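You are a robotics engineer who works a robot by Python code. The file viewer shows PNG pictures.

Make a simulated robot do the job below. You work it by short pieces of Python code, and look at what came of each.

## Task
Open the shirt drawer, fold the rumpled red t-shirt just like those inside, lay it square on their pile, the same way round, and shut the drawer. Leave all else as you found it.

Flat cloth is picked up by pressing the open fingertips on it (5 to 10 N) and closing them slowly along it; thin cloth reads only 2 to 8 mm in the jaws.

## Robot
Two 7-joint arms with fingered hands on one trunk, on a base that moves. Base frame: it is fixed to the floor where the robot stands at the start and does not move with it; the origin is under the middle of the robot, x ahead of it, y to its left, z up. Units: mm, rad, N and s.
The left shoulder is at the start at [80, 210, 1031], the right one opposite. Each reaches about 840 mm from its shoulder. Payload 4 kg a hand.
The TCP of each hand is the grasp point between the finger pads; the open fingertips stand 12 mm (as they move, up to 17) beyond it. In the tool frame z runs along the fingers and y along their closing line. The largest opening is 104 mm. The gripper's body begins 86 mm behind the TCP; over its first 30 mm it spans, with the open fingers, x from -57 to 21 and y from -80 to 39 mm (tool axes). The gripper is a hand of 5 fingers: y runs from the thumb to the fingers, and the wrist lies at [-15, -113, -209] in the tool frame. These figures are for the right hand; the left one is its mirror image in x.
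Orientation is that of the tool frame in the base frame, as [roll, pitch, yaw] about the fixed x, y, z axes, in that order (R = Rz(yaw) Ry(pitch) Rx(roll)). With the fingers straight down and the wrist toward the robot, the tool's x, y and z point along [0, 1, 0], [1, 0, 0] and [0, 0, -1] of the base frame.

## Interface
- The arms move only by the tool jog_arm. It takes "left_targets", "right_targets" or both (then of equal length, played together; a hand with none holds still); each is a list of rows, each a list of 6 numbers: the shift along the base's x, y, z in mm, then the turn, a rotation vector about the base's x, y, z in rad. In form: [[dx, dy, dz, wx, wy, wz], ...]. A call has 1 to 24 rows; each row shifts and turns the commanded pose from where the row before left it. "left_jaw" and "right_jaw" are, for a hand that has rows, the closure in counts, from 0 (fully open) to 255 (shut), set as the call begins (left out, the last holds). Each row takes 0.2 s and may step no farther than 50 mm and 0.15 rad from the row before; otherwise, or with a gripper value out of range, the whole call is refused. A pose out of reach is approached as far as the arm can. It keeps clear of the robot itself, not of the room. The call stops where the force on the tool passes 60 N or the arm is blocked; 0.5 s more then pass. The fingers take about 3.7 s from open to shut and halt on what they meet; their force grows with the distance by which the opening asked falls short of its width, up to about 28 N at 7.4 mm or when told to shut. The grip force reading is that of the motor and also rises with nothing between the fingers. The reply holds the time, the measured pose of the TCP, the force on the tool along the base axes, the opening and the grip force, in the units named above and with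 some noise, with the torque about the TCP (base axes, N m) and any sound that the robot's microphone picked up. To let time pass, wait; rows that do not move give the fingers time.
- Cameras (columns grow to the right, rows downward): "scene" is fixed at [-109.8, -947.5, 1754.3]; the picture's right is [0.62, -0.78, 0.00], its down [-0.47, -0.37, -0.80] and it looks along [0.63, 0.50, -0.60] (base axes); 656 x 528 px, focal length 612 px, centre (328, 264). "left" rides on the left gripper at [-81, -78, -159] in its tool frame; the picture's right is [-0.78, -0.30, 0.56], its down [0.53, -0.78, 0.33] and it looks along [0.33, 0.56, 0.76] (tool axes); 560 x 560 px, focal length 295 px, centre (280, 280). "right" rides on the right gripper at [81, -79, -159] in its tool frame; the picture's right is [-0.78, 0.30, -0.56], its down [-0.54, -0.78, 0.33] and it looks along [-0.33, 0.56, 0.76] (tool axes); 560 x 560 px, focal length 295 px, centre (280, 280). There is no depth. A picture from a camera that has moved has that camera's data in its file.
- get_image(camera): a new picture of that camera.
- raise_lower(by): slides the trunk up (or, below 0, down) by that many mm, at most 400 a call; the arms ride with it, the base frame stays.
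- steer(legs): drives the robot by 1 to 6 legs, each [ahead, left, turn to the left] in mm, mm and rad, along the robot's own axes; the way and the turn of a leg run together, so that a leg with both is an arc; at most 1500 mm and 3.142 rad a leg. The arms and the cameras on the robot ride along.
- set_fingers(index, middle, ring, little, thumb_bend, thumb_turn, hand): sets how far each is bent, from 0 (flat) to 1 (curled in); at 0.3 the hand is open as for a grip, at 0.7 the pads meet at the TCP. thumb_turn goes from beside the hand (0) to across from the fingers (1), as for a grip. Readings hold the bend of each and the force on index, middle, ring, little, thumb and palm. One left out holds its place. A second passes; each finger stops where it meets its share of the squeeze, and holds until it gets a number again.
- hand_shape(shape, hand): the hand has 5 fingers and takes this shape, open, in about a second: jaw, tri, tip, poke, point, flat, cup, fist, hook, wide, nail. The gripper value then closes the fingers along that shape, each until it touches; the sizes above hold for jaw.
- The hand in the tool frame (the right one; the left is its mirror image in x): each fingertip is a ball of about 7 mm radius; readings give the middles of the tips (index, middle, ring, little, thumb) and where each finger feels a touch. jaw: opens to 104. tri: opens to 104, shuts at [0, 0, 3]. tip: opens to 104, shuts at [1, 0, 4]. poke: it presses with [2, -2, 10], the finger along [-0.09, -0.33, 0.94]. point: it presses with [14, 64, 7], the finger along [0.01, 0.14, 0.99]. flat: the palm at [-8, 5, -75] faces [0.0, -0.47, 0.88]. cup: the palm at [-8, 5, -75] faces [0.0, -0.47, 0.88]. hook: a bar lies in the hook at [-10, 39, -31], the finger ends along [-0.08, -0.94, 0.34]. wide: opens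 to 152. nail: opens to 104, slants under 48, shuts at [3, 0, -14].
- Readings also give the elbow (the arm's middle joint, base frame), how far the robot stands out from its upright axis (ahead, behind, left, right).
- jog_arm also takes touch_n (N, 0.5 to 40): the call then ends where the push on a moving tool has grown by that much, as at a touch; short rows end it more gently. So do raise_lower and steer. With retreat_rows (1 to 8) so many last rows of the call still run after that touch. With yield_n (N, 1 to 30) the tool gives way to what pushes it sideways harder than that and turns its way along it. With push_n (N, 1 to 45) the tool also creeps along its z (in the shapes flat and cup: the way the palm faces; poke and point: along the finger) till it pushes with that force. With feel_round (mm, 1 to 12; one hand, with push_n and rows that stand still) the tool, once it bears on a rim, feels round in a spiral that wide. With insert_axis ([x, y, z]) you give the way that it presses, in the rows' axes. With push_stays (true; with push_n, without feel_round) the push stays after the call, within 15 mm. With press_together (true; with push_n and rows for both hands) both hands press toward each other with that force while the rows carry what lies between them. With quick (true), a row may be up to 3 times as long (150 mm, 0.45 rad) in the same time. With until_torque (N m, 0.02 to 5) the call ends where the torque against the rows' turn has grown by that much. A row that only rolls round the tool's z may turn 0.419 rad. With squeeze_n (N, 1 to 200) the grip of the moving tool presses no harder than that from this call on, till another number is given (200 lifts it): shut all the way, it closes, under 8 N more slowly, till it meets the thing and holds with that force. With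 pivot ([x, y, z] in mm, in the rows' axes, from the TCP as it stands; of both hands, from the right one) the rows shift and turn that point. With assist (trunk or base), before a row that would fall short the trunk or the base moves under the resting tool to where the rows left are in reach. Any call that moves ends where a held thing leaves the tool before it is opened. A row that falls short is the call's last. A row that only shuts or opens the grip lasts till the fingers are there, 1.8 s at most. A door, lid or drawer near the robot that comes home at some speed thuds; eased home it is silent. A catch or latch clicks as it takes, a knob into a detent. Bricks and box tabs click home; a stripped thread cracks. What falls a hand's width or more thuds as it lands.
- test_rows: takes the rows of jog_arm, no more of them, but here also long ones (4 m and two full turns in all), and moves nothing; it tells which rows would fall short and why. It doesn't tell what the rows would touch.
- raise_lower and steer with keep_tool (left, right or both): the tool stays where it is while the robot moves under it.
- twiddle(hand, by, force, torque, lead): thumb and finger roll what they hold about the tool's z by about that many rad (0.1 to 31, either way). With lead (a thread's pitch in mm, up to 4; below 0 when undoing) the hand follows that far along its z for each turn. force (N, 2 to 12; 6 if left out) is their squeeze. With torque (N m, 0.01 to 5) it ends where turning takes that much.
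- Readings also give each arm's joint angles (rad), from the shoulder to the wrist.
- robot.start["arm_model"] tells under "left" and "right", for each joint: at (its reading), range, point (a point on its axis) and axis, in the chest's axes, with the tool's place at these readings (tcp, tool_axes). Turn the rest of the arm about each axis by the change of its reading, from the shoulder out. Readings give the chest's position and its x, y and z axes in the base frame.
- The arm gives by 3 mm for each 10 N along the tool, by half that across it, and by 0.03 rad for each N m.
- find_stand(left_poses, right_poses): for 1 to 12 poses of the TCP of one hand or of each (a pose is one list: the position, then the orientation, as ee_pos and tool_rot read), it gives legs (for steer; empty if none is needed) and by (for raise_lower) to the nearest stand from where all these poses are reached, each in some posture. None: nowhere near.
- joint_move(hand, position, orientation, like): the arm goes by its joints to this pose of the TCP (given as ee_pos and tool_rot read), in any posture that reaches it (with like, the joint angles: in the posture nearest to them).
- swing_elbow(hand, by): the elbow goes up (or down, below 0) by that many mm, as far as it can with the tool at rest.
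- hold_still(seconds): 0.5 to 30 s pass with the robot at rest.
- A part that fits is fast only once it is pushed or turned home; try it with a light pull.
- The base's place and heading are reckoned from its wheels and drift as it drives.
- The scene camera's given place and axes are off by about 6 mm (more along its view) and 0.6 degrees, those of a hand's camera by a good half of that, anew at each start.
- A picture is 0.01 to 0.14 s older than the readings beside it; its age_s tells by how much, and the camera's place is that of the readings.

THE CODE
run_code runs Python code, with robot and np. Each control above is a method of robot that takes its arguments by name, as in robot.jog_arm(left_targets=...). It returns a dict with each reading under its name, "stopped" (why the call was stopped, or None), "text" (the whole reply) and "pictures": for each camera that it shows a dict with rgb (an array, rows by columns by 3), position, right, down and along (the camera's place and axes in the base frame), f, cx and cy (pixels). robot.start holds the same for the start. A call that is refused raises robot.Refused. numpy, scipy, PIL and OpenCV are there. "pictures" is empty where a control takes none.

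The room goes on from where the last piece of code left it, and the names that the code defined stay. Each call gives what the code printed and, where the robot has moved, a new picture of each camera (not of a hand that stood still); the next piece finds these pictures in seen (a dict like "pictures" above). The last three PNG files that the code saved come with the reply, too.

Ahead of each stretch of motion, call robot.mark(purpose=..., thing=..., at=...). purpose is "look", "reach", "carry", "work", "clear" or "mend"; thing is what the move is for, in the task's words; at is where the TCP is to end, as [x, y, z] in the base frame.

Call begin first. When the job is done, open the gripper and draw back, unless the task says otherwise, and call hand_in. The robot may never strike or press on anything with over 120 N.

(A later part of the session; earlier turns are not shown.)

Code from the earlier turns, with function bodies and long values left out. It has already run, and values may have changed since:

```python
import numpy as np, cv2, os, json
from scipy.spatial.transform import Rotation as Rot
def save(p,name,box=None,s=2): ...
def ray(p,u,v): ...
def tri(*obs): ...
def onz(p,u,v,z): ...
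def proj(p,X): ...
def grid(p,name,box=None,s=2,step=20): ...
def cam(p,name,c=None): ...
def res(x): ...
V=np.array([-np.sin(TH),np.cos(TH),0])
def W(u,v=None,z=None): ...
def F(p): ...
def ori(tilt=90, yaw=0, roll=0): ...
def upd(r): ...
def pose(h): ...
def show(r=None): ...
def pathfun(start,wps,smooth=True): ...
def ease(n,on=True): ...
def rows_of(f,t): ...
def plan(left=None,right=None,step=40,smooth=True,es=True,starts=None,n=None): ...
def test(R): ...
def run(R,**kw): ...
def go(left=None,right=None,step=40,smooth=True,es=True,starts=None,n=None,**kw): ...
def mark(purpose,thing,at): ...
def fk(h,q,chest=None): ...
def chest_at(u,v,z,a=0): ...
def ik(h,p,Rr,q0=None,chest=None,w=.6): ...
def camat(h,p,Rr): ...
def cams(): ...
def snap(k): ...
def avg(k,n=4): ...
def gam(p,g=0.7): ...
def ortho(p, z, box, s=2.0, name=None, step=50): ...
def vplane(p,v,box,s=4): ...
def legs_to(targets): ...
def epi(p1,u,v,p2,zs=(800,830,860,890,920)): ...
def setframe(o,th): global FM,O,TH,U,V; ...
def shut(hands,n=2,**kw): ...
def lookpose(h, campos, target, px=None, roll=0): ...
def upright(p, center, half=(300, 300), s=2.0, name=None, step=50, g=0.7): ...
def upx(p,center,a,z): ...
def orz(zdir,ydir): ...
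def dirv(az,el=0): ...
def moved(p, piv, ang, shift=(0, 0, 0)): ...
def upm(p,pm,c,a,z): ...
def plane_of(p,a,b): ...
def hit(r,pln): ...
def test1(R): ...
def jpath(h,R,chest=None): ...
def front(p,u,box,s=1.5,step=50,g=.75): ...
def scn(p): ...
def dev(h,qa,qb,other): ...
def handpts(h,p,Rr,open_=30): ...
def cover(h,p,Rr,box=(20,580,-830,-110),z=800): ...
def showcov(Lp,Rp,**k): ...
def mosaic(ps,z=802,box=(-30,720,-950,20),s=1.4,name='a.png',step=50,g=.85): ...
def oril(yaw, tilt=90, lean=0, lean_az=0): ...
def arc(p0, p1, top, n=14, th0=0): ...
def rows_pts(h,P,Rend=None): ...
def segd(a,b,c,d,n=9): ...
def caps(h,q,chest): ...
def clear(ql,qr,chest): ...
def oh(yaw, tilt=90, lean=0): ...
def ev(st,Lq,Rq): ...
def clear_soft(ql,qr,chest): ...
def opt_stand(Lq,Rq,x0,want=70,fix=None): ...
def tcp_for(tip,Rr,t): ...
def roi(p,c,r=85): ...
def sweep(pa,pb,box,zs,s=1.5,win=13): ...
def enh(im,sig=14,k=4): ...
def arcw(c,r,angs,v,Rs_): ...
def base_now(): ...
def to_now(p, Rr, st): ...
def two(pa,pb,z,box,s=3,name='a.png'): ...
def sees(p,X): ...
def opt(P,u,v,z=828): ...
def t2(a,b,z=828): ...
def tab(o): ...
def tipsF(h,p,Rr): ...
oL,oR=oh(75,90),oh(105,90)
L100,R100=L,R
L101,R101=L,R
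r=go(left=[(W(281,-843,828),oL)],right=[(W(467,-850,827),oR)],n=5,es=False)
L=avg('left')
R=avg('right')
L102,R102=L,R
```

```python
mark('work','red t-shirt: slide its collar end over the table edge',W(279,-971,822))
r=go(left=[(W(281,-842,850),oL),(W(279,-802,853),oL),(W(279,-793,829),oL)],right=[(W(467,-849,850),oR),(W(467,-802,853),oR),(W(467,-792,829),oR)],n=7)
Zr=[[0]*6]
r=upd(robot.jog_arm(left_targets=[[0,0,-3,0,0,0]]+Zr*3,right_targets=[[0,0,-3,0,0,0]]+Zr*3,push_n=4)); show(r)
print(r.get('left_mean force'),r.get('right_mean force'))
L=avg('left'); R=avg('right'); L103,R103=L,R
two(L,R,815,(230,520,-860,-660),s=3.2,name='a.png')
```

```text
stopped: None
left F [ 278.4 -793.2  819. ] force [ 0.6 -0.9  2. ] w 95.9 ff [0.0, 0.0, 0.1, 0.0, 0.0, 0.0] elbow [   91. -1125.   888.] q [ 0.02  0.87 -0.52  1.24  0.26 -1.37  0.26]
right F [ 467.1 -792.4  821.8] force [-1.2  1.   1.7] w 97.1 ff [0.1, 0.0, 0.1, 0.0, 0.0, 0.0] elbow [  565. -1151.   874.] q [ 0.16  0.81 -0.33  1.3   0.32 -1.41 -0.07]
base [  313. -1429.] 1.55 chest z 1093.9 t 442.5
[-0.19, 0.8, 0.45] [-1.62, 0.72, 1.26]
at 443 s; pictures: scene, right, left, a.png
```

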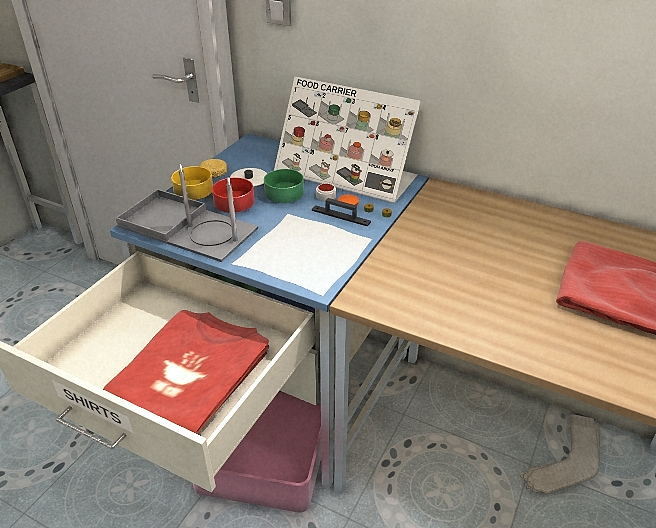

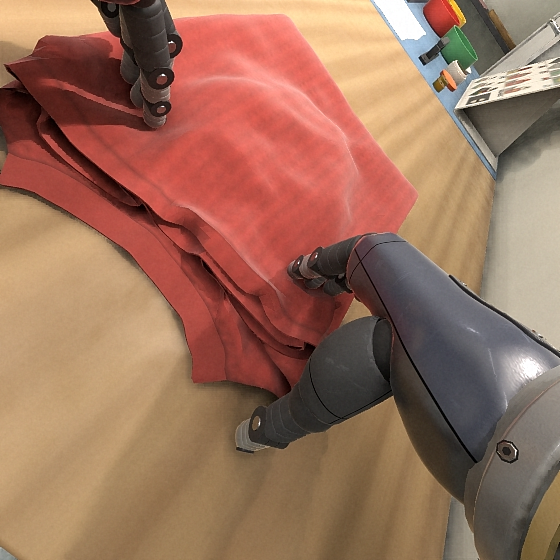

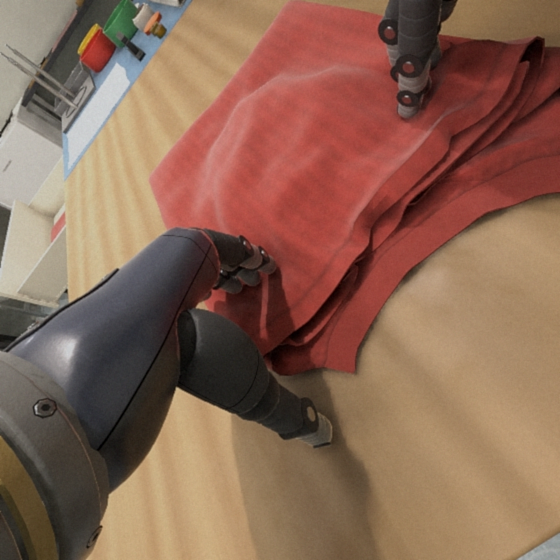

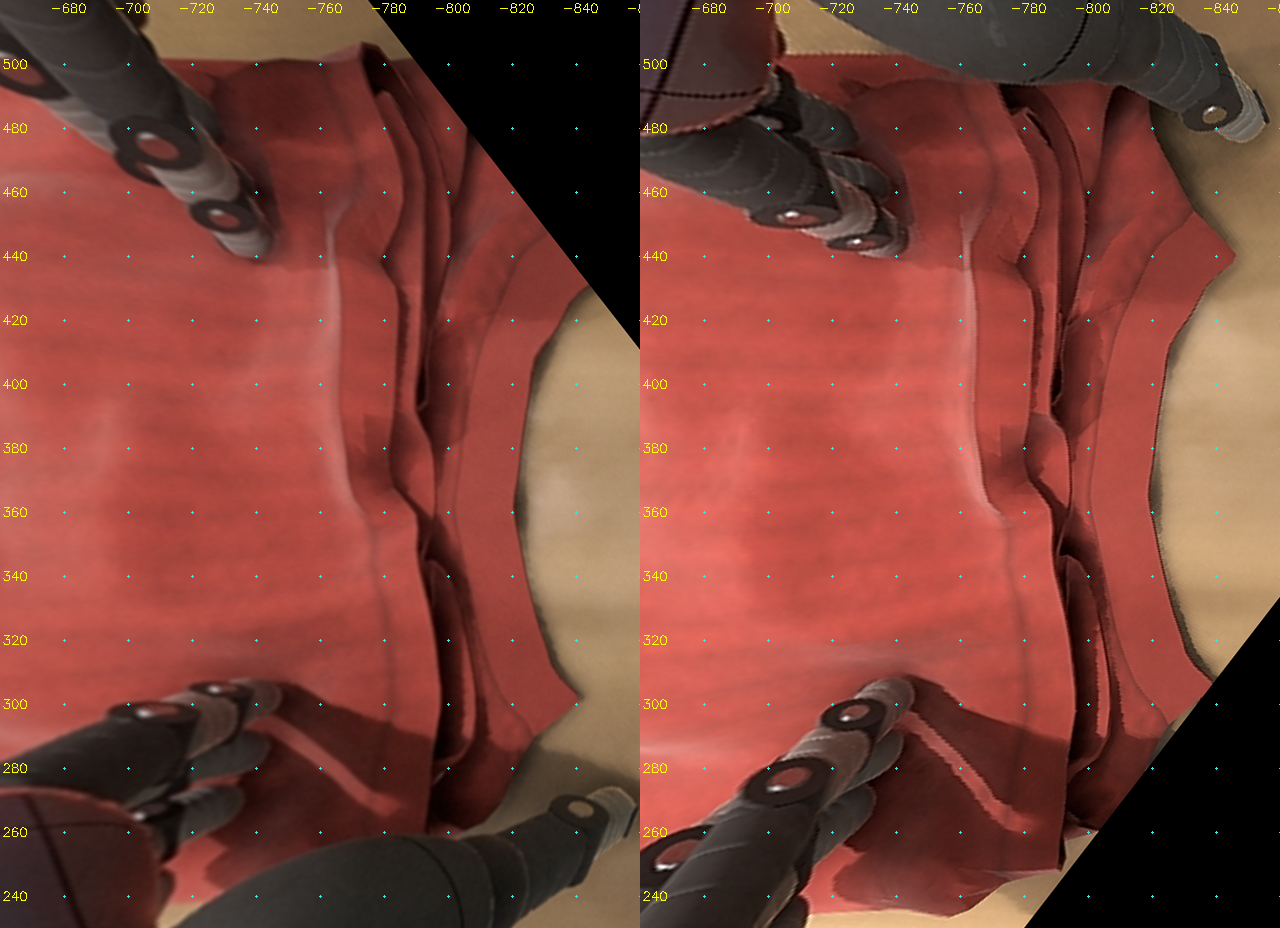

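```python
def drag(ds,**kw):
    rows=[list(np.round(-V*d,2))+[0,0,0] for d in ds]
    return upd(robot.jog_arm(left_targets=rows,right_targets=rows,**kw))
r=drag([5,10,12,12,11]); show(r)
L=avg('left'); R=avg('right'); L104,R104=L,R
two(L,R,815,(230,520,-910,-710),s=3.2,name='a.png')
```

```text
stopped: None
left F [ 278.4 -842.6  819.3] force [1.  2.8 1.6] w 100.6 ff [0.0, 0.0, 0.1, 0.1, 0.1, 0.0] elbow [   84. -1154.   862.] q [ 0.05  0.75 -0.55  1.47  0.21 -1.48  0.3 ]
right F [ 467.3 -842.7  822. ] force [-1.9  1.9 -1.2] w 97.1 ff [0.0, 0.0, 0.1, 0.0, 0.1, 0.0] elbow [  565. -1184.   848.] q [ 0.19  0.68 -0.34  1.53  0.29 -1.52 -0.05]
base [  313. -1429.] 1.55 chest z 1093.9 t 446.8
at 448 s; pictures: scene, right, left, a.png
```

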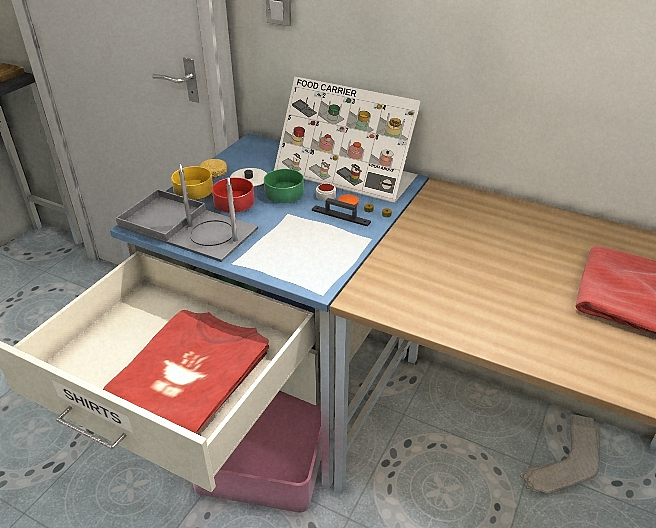

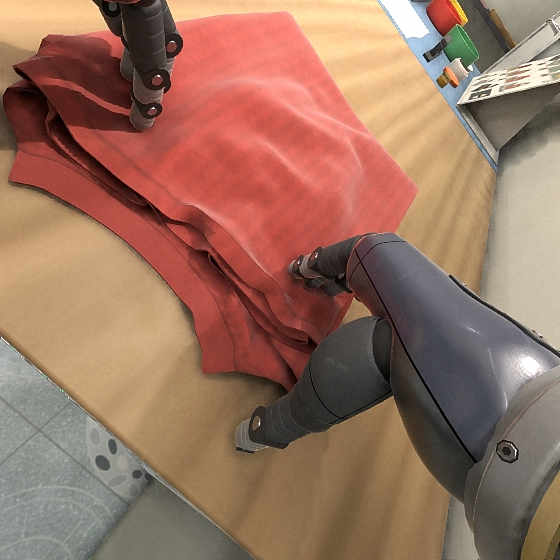

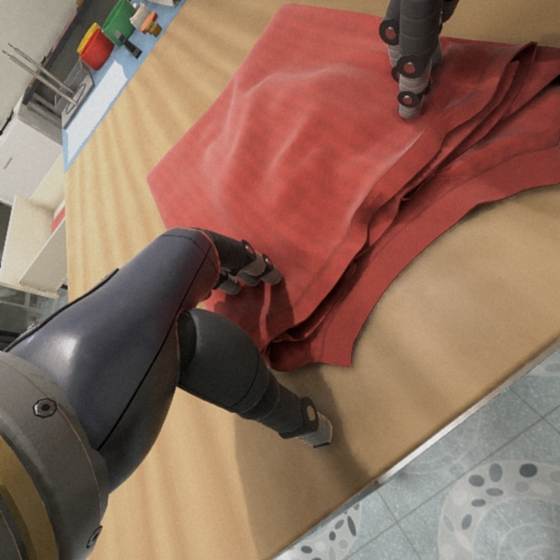

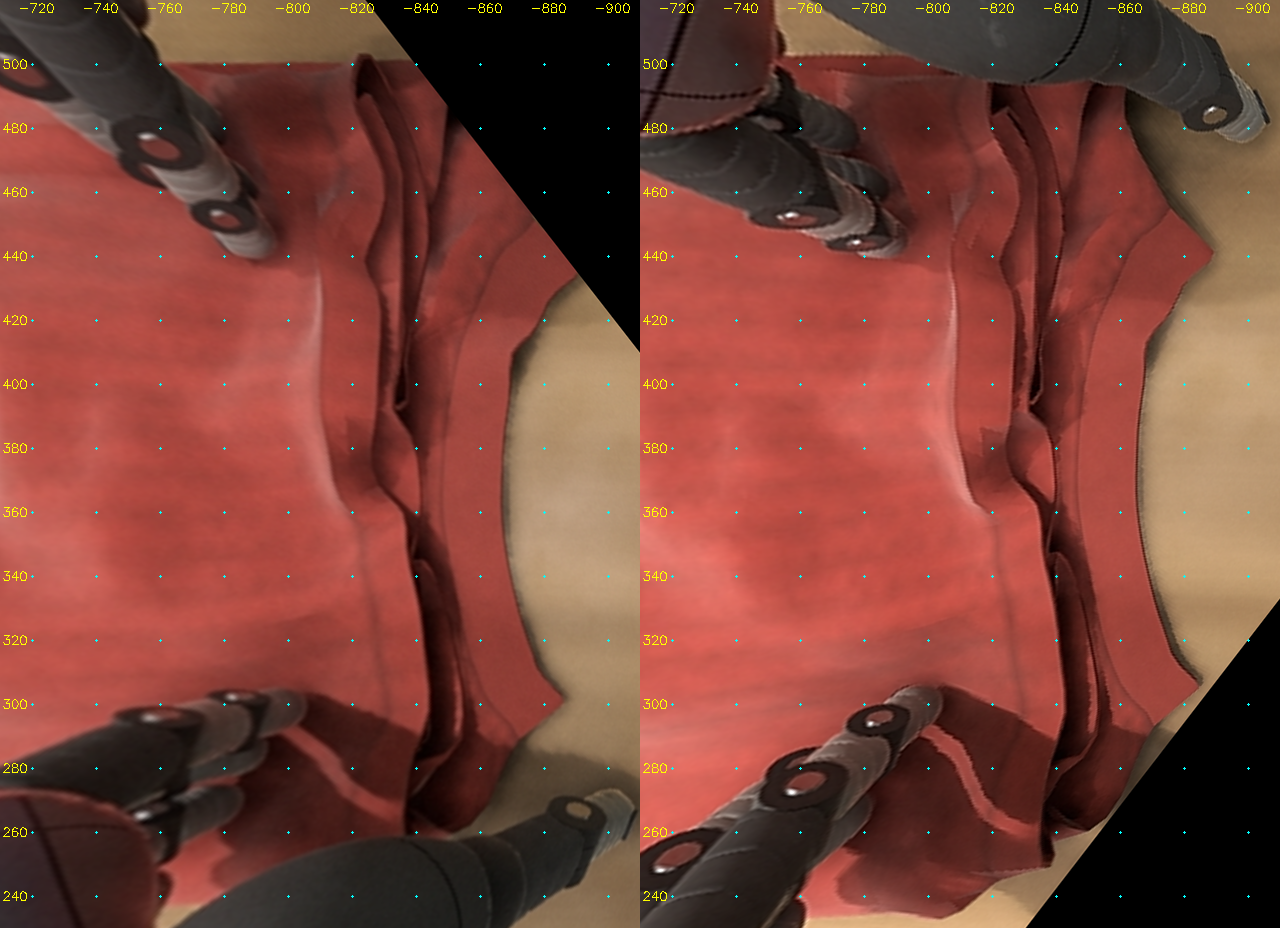

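```python
ds=[6,11,13,13,13,13,13,13,13,10,6]
rl=[list(np.round(-V*d*0.97,2))+[0,0,0] for d in ds]; rr=[list(np.round(-V*d*1.03,2))+[0,0,0] for d in ds]; rr[0][2]-=0.8
r=upd(robot.jog_arm(left_targets=rl,right_targets=rr)); show(r)
print(tipsF('left',*pose('left'))); print(tipsF('right',*pose('right')))
L=avg('left'); R=avg('right'); L105,R105=L,R
save(L,'l.png',s=1.8); save(R,'r.png',s=1.8)
two(L,R,805,(230,520,-1040,-840),s=3.2,name='a.png')
```

```text
stopped: None
left F [ 278.1 -962.   819. ] force [-0.   2.7  2.4] w 99.8 ff [0.0, 0.0, 0.1, 0.0, 0.0, 0.0] elbow [   84. -1225.   818.] q [ 0.08  0.46 -0.62  1.92  0.06 -1.68  0.36]
right F [ 467.1 -970.4  820.9] force [-1.2  1.2  0.6] w 98.3 ff [0.0, 0.1, 0.0, 0.1, 0.1, 0.0] elbow [  551. -1274.   805.] q [ 0.26  0.34 -0.36  2.04  0.22 -1.7  -0.06]
base [  313. -1429.] 1.55 chest z 1093.9 t 452.3
[[  297.4  -914.4   815.4]
 [  282.2  -901.5   815. ]
 [  266.   -898.2   818.7]
 [  251.9  -897.1   838.3]
 [  262.9 -1018.9   816.1]]
[[  445.6  -916.    818.2]
 [  462.8  -910.7   816.2]
 [  477.5  -905.3   820.9]
 [  494.3  -904.    840.3]
 [  483.  -1027.5   820.2]]
at 452 s; pictures: scene, right, left, l.png, r.png, a.png
```

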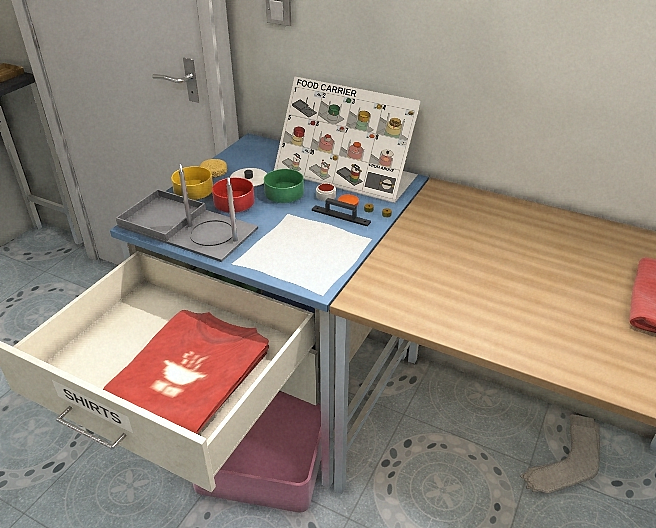

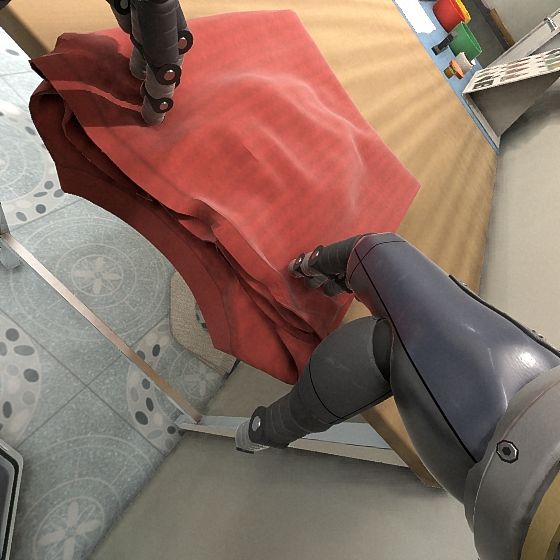

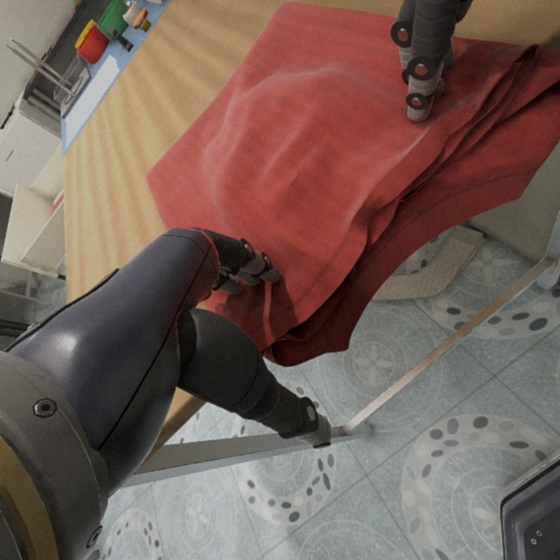

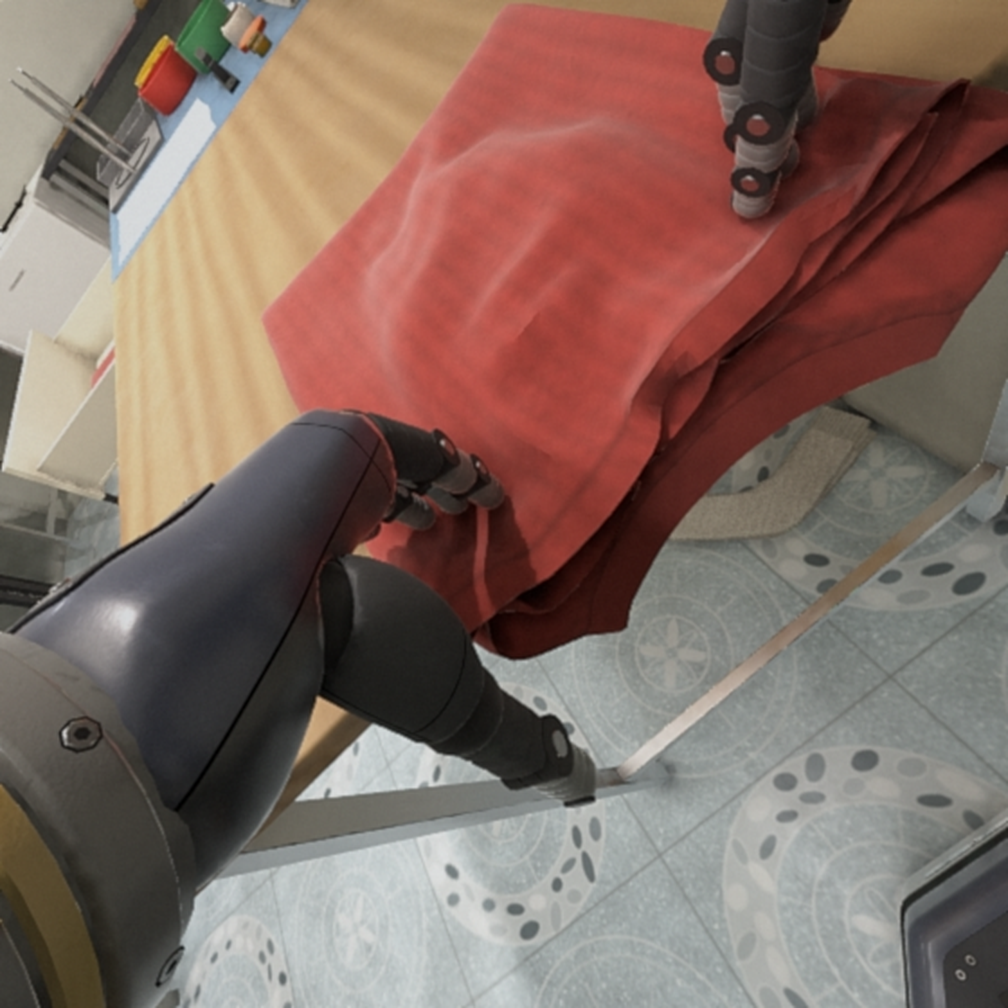

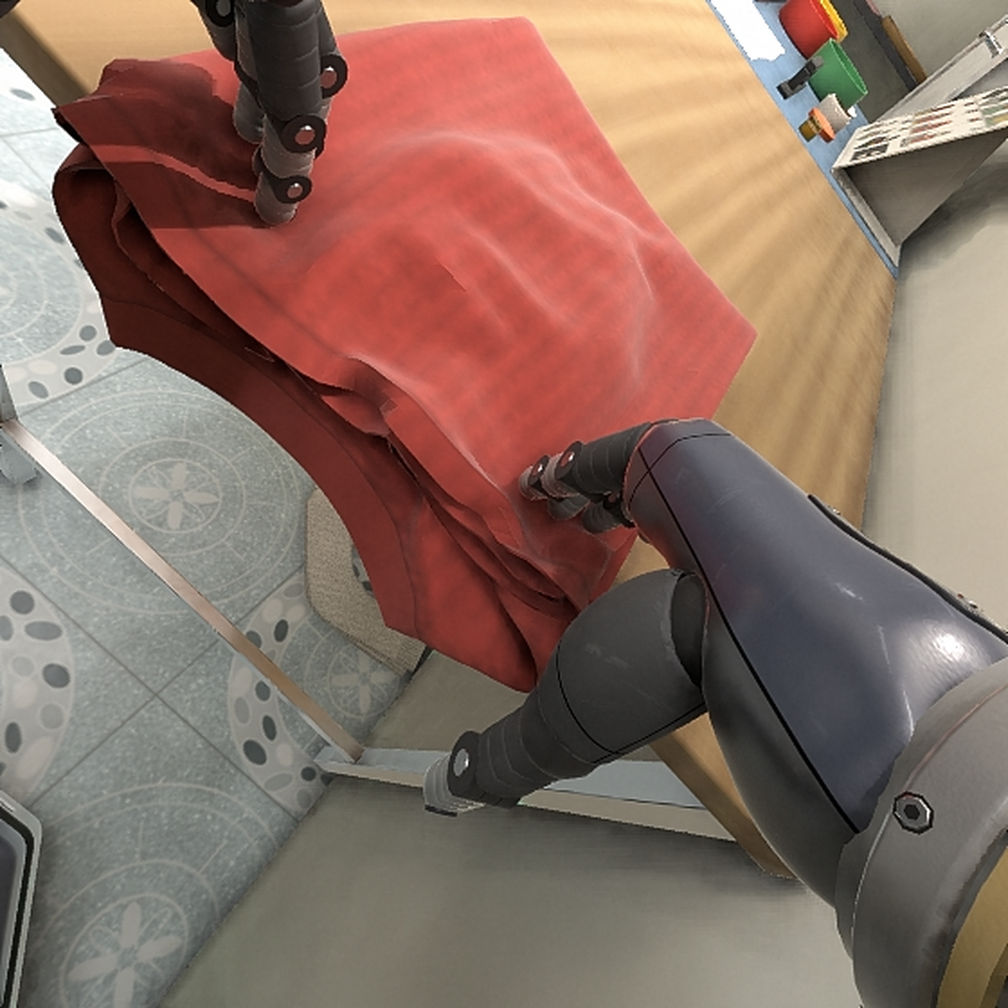

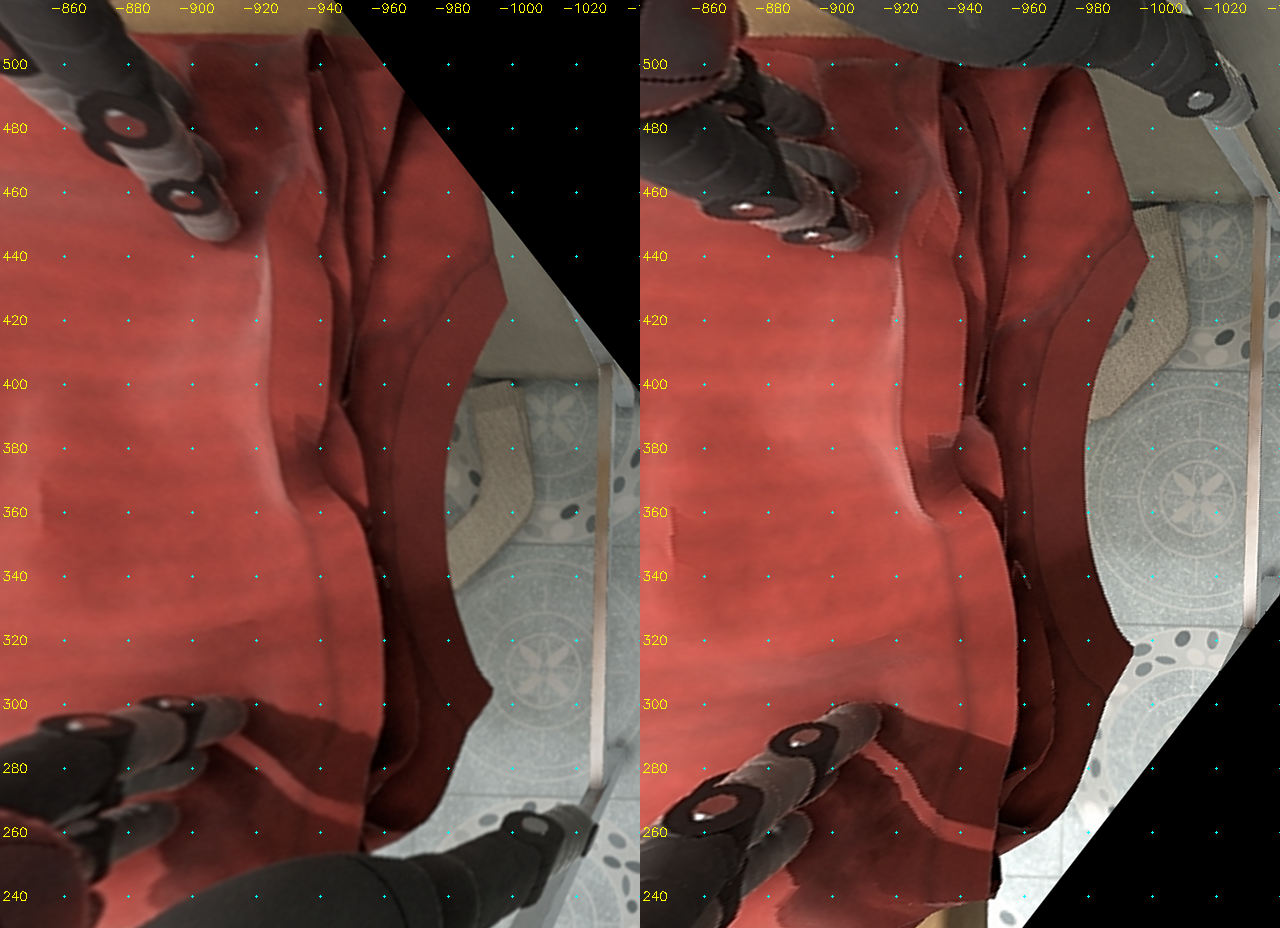

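```python
rl=[list(np.round(-V*d,2))+[0,0,0] for d in (2,3,3)]; rr=[list(np.round(-V*d,2))+[0,0,0] for d in (5,7,6)]; rr[0][2]-=0.7
r=upd(robot.jog_arm(left_targets=rl,right_targets=rr)); show(r)
L=avg('left'); R=avg('right'); L106,R106=L,R
two(L,R,810,(230,520,-1040,-840),s=3.2,name='a.png')
```

```text
stopped: None
left F [ 277.8 -970.8  819.3] force [0.5 2.7 2.1] w 100.6 ff [0.1, 0.1, 0.0, 0.0, 0.0, 0.0] elbow [   84. -1231.   816.] q [ 0.08  0.44 -0.62  1.96  0.05 -1.69  0.36]
right F [ 467.  -987.9  820.4] force [-1.2  1.8  1.3] w 97.9 ff [0.0, 0.1, 0.0, 0.1, 0.1, 0.0] elbow [  548. -1287.   801.] q [ 0.27  0.29 -0.37  2.1   0.2  -1.72 -0.06]
base [  313. -1429.] 1.55 chest z 1093.9 t 453.7
at 454 s; pictures: scene, right, left, a.png
```

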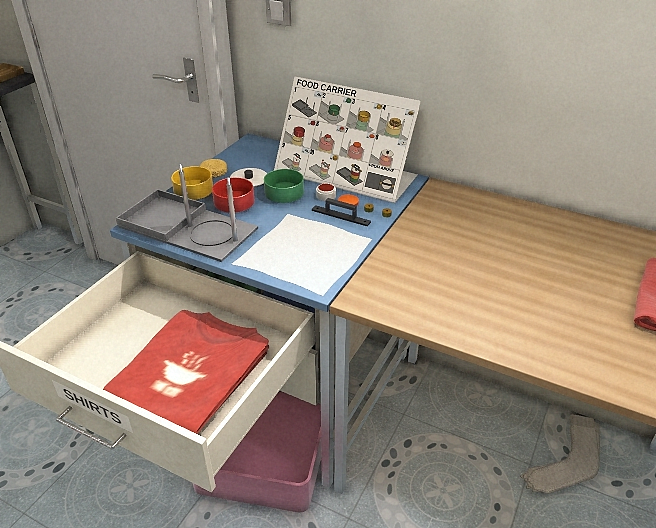

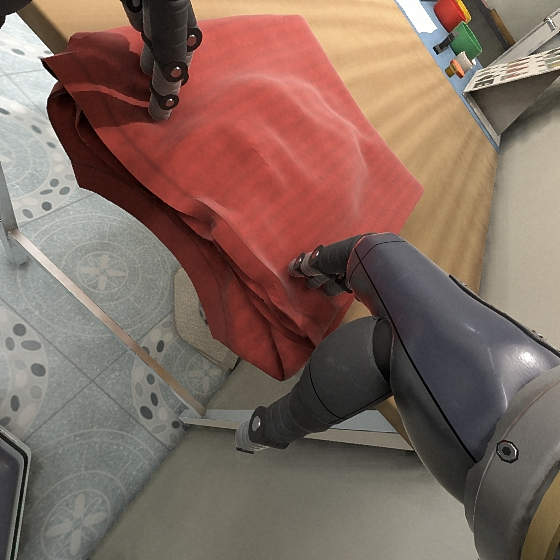

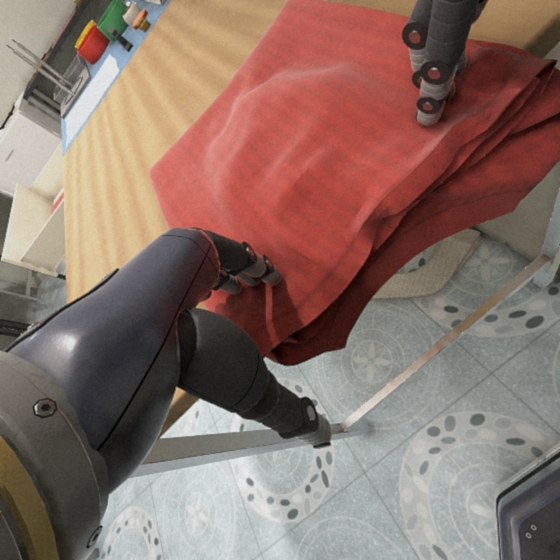

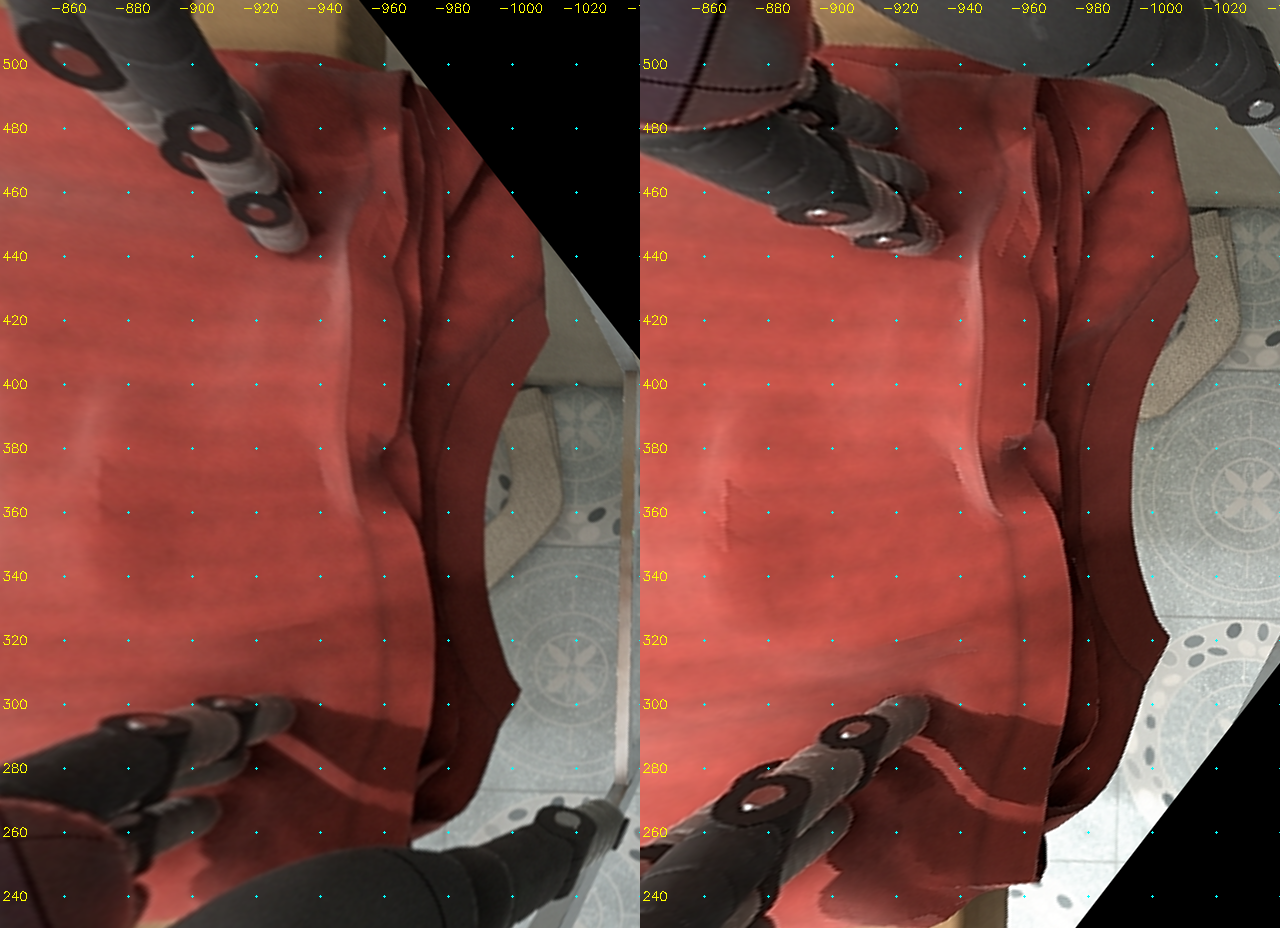

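```python
def t3(PA,PB,a,b,z):
    pa=proj(PA,W(a[0],a[1],z)); pb=proj(PB,W(b[0],b[1],z))
    X=tri((PA,pa[0],pa[1]),(PB,pb[0],pb[1]))
    return F(X[0] if isinstance(X,tuple) else X).round(1)
for nm,a,b in [('neck near',(305,-1002),(321,-1005)),('neck far',(416,-1011),(433,-1014)),('hem kink',(385,-966),(388,-965)),('hem far corner',(497,-966),(496,-964)),('band kink',(358,-953),(359,-951))]:
    print(nm,t3(L106,R106,a,b,810))
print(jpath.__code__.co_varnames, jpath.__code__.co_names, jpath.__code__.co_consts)
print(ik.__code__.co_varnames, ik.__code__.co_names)
for tl in (20,30):
  for back in (-1040,):
    Rw=plan(left=[(W(278,-975,850),oh(75,88)),(W(280,back,835),oh(78,55)),(W(283,back,785),oh(80,tl)),(W(283,-950,790),oh(80,tl))],right=[(W(467,-992,850),oh(105,88)),(W(467,back,835),oh(102,55)),(W(467,back,785),oh(100,tl)),(W(467,-950,790),oh(100,tl))],step=30)
    print(tl,back,len(Rw['left']),test1(Rw))
    for h in ('left','right'):
        o=jpath(h,Rw)
        if o is not None: print(o)
```

```text
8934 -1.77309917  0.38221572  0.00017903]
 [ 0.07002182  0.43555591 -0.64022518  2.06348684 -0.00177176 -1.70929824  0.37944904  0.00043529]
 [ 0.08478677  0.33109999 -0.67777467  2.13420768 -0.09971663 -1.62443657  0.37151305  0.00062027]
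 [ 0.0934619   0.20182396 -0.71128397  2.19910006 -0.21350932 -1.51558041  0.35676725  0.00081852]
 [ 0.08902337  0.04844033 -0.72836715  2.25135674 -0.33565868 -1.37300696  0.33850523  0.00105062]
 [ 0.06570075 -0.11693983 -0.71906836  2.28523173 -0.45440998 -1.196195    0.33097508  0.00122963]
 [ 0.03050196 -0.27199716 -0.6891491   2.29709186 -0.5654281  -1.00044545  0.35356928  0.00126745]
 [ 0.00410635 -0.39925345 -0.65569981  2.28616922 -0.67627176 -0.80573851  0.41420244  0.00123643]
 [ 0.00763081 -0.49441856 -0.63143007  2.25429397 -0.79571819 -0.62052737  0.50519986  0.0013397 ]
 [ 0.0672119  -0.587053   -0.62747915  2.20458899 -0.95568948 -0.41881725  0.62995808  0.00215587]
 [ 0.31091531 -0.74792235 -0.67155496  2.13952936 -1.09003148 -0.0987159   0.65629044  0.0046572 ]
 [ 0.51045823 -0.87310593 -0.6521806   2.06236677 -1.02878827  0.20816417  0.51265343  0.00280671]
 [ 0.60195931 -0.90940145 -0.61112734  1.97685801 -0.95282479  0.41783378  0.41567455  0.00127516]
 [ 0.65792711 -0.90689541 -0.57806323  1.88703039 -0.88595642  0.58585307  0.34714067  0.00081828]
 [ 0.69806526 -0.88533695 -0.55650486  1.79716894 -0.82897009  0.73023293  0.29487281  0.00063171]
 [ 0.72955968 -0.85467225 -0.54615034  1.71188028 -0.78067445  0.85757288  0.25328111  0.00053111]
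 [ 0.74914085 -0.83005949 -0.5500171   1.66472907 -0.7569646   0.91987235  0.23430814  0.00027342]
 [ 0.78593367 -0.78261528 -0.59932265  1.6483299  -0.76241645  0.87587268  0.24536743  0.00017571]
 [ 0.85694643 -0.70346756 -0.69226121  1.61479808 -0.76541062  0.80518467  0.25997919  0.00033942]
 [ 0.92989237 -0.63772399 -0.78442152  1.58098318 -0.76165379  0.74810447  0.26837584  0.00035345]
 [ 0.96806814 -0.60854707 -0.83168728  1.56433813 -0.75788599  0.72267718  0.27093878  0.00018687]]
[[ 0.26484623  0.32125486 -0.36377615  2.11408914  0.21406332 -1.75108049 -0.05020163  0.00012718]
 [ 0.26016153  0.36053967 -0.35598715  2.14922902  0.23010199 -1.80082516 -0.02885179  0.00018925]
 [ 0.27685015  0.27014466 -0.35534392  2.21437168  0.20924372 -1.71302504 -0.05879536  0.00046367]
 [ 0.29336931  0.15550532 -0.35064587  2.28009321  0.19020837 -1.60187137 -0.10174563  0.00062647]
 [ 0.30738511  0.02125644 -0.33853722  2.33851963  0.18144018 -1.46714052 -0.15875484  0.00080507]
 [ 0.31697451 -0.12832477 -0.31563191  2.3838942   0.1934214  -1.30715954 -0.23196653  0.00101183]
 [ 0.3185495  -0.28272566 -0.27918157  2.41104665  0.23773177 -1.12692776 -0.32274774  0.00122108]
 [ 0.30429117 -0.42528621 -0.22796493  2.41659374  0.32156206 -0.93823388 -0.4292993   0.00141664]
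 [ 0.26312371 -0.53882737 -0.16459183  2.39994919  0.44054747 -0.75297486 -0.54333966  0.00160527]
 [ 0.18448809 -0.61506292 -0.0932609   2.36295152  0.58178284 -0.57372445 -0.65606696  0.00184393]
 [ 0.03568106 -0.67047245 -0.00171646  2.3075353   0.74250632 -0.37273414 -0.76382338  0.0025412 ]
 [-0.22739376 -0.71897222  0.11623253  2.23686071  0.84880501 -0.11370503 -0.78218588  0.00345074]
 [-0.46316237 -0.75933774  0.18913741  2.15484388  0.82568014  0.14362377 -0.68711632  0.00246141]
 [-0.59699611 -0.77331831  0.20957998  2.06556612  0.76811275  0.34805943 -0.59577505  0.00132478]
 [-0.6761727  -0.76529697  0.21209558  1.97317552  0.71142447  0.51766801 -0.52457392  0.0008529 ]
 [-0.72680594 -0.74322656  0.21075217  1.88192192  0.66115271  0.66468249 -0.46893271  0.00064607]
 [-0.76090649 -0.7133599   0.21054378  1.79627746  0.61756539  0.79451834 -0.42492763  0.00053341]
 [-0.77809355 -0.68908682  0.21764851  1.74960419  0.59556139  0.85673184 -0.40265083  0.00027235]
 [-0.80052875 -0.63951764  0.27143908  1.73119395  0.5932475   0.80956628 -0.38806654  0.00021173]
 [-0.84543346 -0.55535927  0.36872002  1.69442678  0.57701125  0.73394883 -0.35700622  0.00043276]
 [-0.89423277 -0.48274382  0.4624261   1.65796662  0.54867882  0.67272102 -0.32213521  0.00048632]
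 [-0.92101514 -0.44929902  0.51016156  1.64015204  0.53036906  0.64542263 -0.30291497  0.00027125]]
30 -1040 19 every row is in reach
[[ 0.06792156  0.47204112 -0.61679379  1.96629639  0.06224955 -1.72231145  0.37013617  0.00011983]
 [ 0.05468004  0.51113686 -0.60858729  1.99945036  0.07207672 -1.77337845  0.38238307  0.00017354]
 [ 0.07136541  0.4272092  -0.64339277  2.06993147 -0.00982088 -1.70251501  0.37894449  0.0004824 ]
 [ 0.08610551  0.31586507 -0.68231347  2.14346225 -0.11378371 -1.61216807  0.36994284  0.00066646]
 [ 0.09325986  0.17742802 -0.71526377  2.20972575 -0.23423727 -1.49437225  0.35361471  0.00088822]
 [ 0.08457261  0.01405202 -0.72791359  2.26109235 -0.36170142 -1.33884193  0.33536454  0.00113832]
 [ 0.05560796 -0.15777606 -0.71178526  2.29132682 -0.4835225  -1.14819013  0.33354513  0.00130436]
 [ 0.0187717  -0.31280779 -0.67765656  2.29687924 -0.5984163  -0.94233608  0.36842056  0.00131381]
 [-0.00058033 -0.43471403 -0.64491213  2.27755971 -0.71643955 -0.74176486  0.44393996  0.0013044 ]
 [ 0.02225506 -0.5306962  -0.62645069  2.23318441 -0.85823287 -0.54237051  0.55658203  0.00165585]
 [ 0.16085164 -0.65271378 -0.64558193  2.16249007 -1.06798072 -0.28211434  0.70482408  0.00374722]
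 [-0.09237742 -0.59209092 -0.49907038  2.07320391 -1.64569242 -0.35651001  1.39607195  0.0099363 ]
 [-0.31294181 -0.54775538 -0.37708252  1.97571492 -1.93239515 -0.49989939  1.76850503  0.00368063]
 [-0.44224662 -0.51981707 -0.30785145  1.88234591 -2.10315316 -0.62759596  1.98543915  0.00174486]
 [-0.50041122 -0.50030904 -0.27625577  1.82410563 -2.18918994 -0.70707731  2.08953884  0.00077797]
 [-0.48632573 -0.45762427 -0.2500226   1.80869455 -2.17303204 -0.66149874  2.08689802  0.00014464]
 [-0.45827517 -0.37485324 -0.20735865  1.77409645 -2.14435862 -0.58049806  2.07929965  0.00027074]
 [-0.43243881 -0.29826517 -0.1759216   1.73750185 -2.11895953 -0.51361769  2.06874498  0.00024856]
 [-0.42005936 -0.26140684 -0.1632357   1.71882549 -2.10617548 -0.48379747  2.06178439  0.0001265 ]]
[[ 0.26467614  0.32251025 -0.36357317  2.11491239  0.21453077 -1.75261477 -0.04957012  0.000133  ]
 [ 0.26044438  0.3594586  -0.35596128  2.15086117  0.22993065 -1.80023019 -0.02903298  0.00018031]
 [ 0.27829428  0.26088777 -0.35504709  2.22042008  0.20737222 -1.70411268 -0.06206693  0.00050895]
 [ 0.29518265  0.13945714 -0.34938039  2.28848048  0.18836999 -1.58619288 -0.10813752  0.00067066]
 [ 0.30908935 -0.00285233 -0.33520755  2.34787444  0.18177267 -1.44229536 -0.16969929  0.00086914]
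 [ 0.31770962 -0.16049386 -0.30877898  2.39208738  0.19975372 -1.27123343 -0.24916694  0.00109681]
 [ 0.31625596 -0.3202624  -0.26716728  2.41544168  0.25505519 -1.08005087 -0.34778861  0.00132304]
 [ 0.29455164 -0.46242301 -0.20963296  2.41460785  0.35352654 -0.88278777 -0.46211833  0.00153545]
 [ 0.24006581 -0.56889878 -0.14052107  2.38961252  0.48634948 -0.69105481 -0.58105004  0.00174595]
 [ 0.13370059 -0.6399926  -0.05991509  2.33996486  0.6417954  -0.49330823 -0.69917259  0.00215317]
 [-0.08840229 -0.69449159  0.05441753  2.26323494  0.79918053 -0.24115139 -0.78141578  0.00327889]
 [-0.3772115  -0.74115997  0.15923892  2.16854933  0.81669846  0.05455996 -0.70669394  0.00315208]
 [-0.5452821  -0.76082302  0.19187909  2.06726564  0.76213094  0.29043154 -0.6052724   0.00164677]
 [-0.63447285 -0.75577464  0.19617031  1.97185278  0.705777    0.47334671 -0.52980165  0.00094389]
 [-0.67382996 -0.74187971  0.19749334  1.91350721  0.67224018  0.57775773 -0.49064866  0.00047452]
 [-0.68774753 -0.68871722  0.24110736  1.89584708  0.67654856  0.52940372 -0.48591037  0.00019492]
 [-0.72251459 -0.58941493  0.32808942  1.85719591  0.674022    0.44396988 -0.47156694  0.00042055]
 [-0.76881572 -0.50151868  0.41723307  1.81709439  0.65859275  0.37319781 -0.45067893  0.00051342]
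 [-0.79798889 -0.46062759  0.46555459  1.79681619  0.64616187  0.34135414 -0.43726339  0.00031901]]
at 454 s; pictures: scene
```

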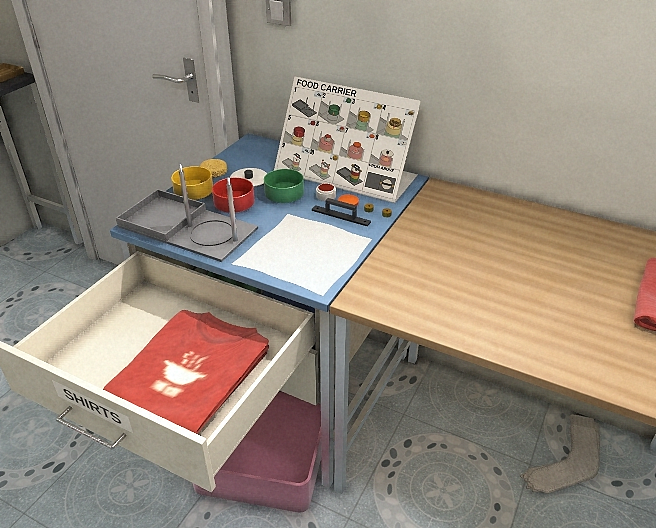

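```python
for nm,a,b in [('neck near',(305,-1002),(321,-1005)),('neck far',(416,-1011),(433,-1014)),('hem kink',(385,-966),(388,-965)),('hem far corner',(497,-966),(496,-964)),('band kink',(358,-953),(359,-951))]:
    print(nm,t3(L106,R106,a,b,810))
import io,contextlib
def jp(h,Rw,chest=None):
    with contextlib.redirect_stdout(io.StringIO()):
        return jpath(h,Rw,chest) if chest is not None else jpath(h,Rw)
np.set_printoptions(suppress=True,linewidth=160)
for dz,dv in [(0,0),(90,0),(90,50),(140,50),(140,70)]:
  for yl,yr in [(82,100),(88,108)]:
    tl=22
    Rw=plan(left=[(W(278,-975+dv/2,850+dz/2),oh(75,88)),(W(280,-1010+dv,850+dz),oh(78,55)),(W(283,-1015+dv,790+dz),oh(yl,tl)),(W(283,-948+dv,795+dz),oh(yl,tl))],right=[(W(467,-992+dv/2,850+dz/2),oh(105,88)),(W(467,-1015+dv,850+dz),oh(102,55)),(W(467,-1020+dv,790+dz),oh(yr,tl)),(W(467,-950+dv,795+dz),oh(yr,tl))],step=30)
    s=''
    for h in ('left','right'):
        Q=np.array(jp(h,Rw))
        s+=' | %s min|q6| %.2f maxq4 %.2f minq2 %.2f maxstep %.2f end %s'%(h[0],np.abs(Q[:,5]).min(),Q[:,3].max(),Q[:,1].min(),np.abs(np.diff(Q[:,:7],axis=0)).max(),Q[-1,:7].round(2))
    print(dz,dv,yl,yr,s)
```

```text
neck near [ 294.6 -980.2  756.5]
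neck far [ 442.4 -991.2  754.3]
hem kink [ 387.3 -960.9  803. ]
hem far corner [ 493.2 -968.   814.5]
band kink [ 358.4 -950.7  808.1]
0 0 82 100  | l min|q6| 0.27 maxq4 2.26 minq2 -0.57 maxstep 0.83 end [-0.48 -0.23 -0.14  1.6  -2.34 -0.67  2.29] | r min|q6| 0.13 maxq4 2.38 minq2 -0.70 maxstep 0.37 end [-0.89 -0.46  0.5   1.69  0.55  0.57 -0.33]
0 0 88 108  | l min|q6| 0.39 maxq4 2.26 minq2 -0.51 maxstep 0.50 end [-0.32 -0.2  -0.35  1.57 -2.23 -0.79  2.13] | r min|q6| 0.35 maxq4 2.38 minq2 -0.61 maxstep 0.53 end [ 0.45 -0.33 -0.19  1.67  2.19 -0.76 -2.24]
90 0 82 100  | l min|q6| 0.43 maxq4 2.40 minq2 -0.47 maxstep 0.53 end [-0.31 -0.23 -0.29  1.9  -2.   -0.48  1.85] | r min|q6| 0.06 maxq4 2.54 minq2 -0.71 maxstep 0.35 end [-0.74 -0.44  0.48  2.    0.63  0.26 -0.44]
90 0 88 108  | l min|q6| 0.59 maxq4 2.39 minq2 -0.42 maxstep 0.40 end [-0.23 -0.19 -0.45  1.86 -1.93 -0.65  1.72] | r min|q6| 0.50 maxq4 2.54 minq2 -0.61 maxstep 0.49 end [ 0.39 -0.33 -0.17  1.97  1.88 -0.59 -1.84]
90 50 82 100  | l min|q6| 0.33 maxq4 2.26 minq2 -0.33 maxstep 0.62 end [-0.12 -0.08 -0.39  1.79 -1.95 -0.4   1.84] | r min|q6| 0.15 maxq4 2.38 minq2 -0.53 maxstep 0.41 end [-1.03 -0.3   0.81  1.87  0.62  0.18 -0.42]
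90 50 88 108  | l min|q6| 0.52 maxq4 2.26 minq2 -0.28 maxstep 0.39 end [-0.06 -0.04 -0.55  1.75 -1.85 -0.58  1.71] | r min|q6| 0.49 maxq4 2.38 minq2 -0.40 maxstep 0.44 end [ 0.38 -0.14 -0.23  1.84  1.85 -0.5  -1.79]
140 50 82 100  | l min|q6| 0.36 maxq4 2.30 minq2 -0.29 maxstep 0.44 end [ 0.08 -0.03 -0.61  1.91 -1.49 -0.39  1.36] | r min|q6| 0.02 maxq4 2.43 minq2 -0.46 maxstep 0.46 end [-0.88 -0.19  0.76  2.01  0.81 -0.04 -0.67]
140 50 88 108  | l min|q6| 0.58 maxq4 2.30 minq2 -0.23 maxstep 0.32 end [ 0.07  0.02 -0.7   1.88 -1.55 -0.6   1.38] | r min|q6| 0.46 maxq4 2.42 minq2 -0.36 maxstep 0.36 end [ 0.32 -0.09 -0.19  1.97  1.51 -0.46 -1.39]
140 70 82 100  | l min|q6| 0.36 maxq4 2.24 minq2 -0.21 maxstep 0.41 end [ 0.14  0.05 -0.66  1.86 -1.44 -0.4   1.36] | r min|q6| 0.01 maxq4 2.36 minq2 -0.38 maxstep 0.50 end [-1.08 -0.12  1.    1.95  1.05 -0.09 -0.93]
140 70 88 108  | l min|q6| 0.58 maxq4 2.24 minq2 -0.16 maxstep 0.32 end [ 0.09  0.09 -0.72  1.83 -1.5  -0.6   1.38] | r min|q6| 0.43 maxq4 2.35 minq2 -0.27 maxstep 0.37 end [ 0.28 -0.02 -0.17  1.91  1.49 -0.43 -1.37]
at 454 s; pictures: none, as the robot has not moved
```

```python
mark('reach','red t-shirt: overhanging collar end',W(272,-975,783))
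Rw=plan(left=[(W(277,-975,848),oh(77,87)),(W(274,-988,826),oh(85,55)),(W(272,-988,792),oh(88,30)),(W(272,-978,781),oh(88,22))],
        right=[(W(468,-992,848),oh(106,87)),(W(470,-998,826),oh(108,55)),(W(472,-997,792),oh(108,30)),(W(472,-986,781),oh(108,22))],n=20)
print(test1(Rw), max(np.linalg.norm(x[3:]) for x in Rw['left']))
Ql=np.array(jp('left',Rw)); Qr=np.array(jp('right',Rw))
print(Ql[::3].round(2)); print(Qr[::3].round(2))
pl,Rl=pose('left'); pr,Rr_=pose('right')
for i,(a,b) in enumerate(zip(Rw['left'],Rw['right'])):
    pl=pl+np.array(a[:3]); Rl=Rot.from_rotvec(a[3:])*Rl; pr=pr+np.array(b[:3]); Rr_=Rot.from_rotvec(b[3:])*Rr_
    tl_=tipsF('left',pl,Rl); tr_=tipsF('right',pr,Rr_)
    cl=pl+Rl.apply([-81,-78,-159]); cr=pr+Rr_.apply([81,-79,-159])
    if i%2==1: print(i,tl_[4],tl_[0],tr_[4],tr_[0],round(np.linalg.norm(cl-cr)))
```

```text
every row is in reach 0.06820953858532121
[[ 0.07  0.46 -0.62  1.97  0.05 -1.71  0.38  0.  ]
 [ 0.07  0.36 -0.68  2.09 -0.12 -1.63  0.42  0.  ]
 [ 0.09  0.09 -0.74  2.16 -0.41 -1.32  0.44  0.  ]
 [ 0.08 -0.19 -0.72  2.14 -0.74 -0.92  0.58  0.  ]
 [ 0.08 -0.37 -0.66  2.03 -1.23 -0.56  1.    0.  ]
 [-0.15 -0.38 -0.48  1.84 -1.93 -0.6   1.76  0.  ]
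 [-0.31 -0.31 -0.36  1.62 -2.28 -0.81  2.17  0.  ]]
[[ 0.27  0.31 -0.36  2.12  0.22 -1.74 -0.06  0.  ]
 [ 0.31  0.19 -0.34  2.23  0.25 -1.6  -0.14  0.  ]
 [ 0.36 -0.08 -0.28  2.29  0.34 -1.25 -0.35  0.  ]
 [ 0.38 -0.32 -0.19  2.25  0.62 -0.9  -0.68  0.  ]
 [ 0.33 -0.46 -0.07  2.13  1.15 -0.65 -1.2   0.  ]
 [ 0.46 -0.51 -0.11  1.94  1.76 -0.71 -1.85  0.  ]
 [ 0.6  -0.45 -0.19  1.71  2.08 -0.9  -2.2   0.  ]]
1 [  263.6 -1031.7   841.7] [ 294.2 -928.4  844.5] [  484.5 -1048.5   844. ] [ 445.  -936.6  847.1] 80
3 [  264.9 -1035.6   833.8] [ 291.8 -932.5  850.1] [  485.5 -1050.    835.5] [ 445.3 -939.9  853.9] 87
5 [  266.3 -1037.8   821.7] [ 289.4 -937.   851.9] [  485.8 -1049.9   823.2] [ 445.8 -943.5  857. ] 94
7 [  267.8 -1038.1   808.1] [ 287.  -941.4  851.7] [  485.7 -1048.2   809.2] [ 446.5 -947.3  857.9] 98
9 [  269.4 -1035.8   794.2] [ 284.6 -945.1  850.4] [  485.4 -1044.8   795.1] [ 447.5 -951.4  857.7] 102
11 [  270.1 -1031.    780. ] [ 282.7 -948.4  848.1] [  484.6 -1040.2   780.7] [ 449.4 -955.7  856.1] 104
13 [  270.3 -1025.3   763.9] [ 281.  -952.4  842.5] [  483.7 -1034.6   764.4] [ 451.8 -960.5  851.4] 106
15 [  270.7 -1018.8   747.6] [ 279.6 -957.   835.5] [  482.4 -1028.2   748.1] [ 454.3 -965.8  845.1] 106
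17 [  271.2 -1008.7   733. ] [ 279.  -959.3  828.5] [  480.3 -1017.8   733.5] [ 456.5 -968.3  838.6] 106
19 [ 271.3 -997.6  725.4] [ 278.9 -955.5  824.4] [  479.1 -1006.5   725.9] [ 457.7 -964.5  834.8] 105
at 454 s; pictures: scene
```

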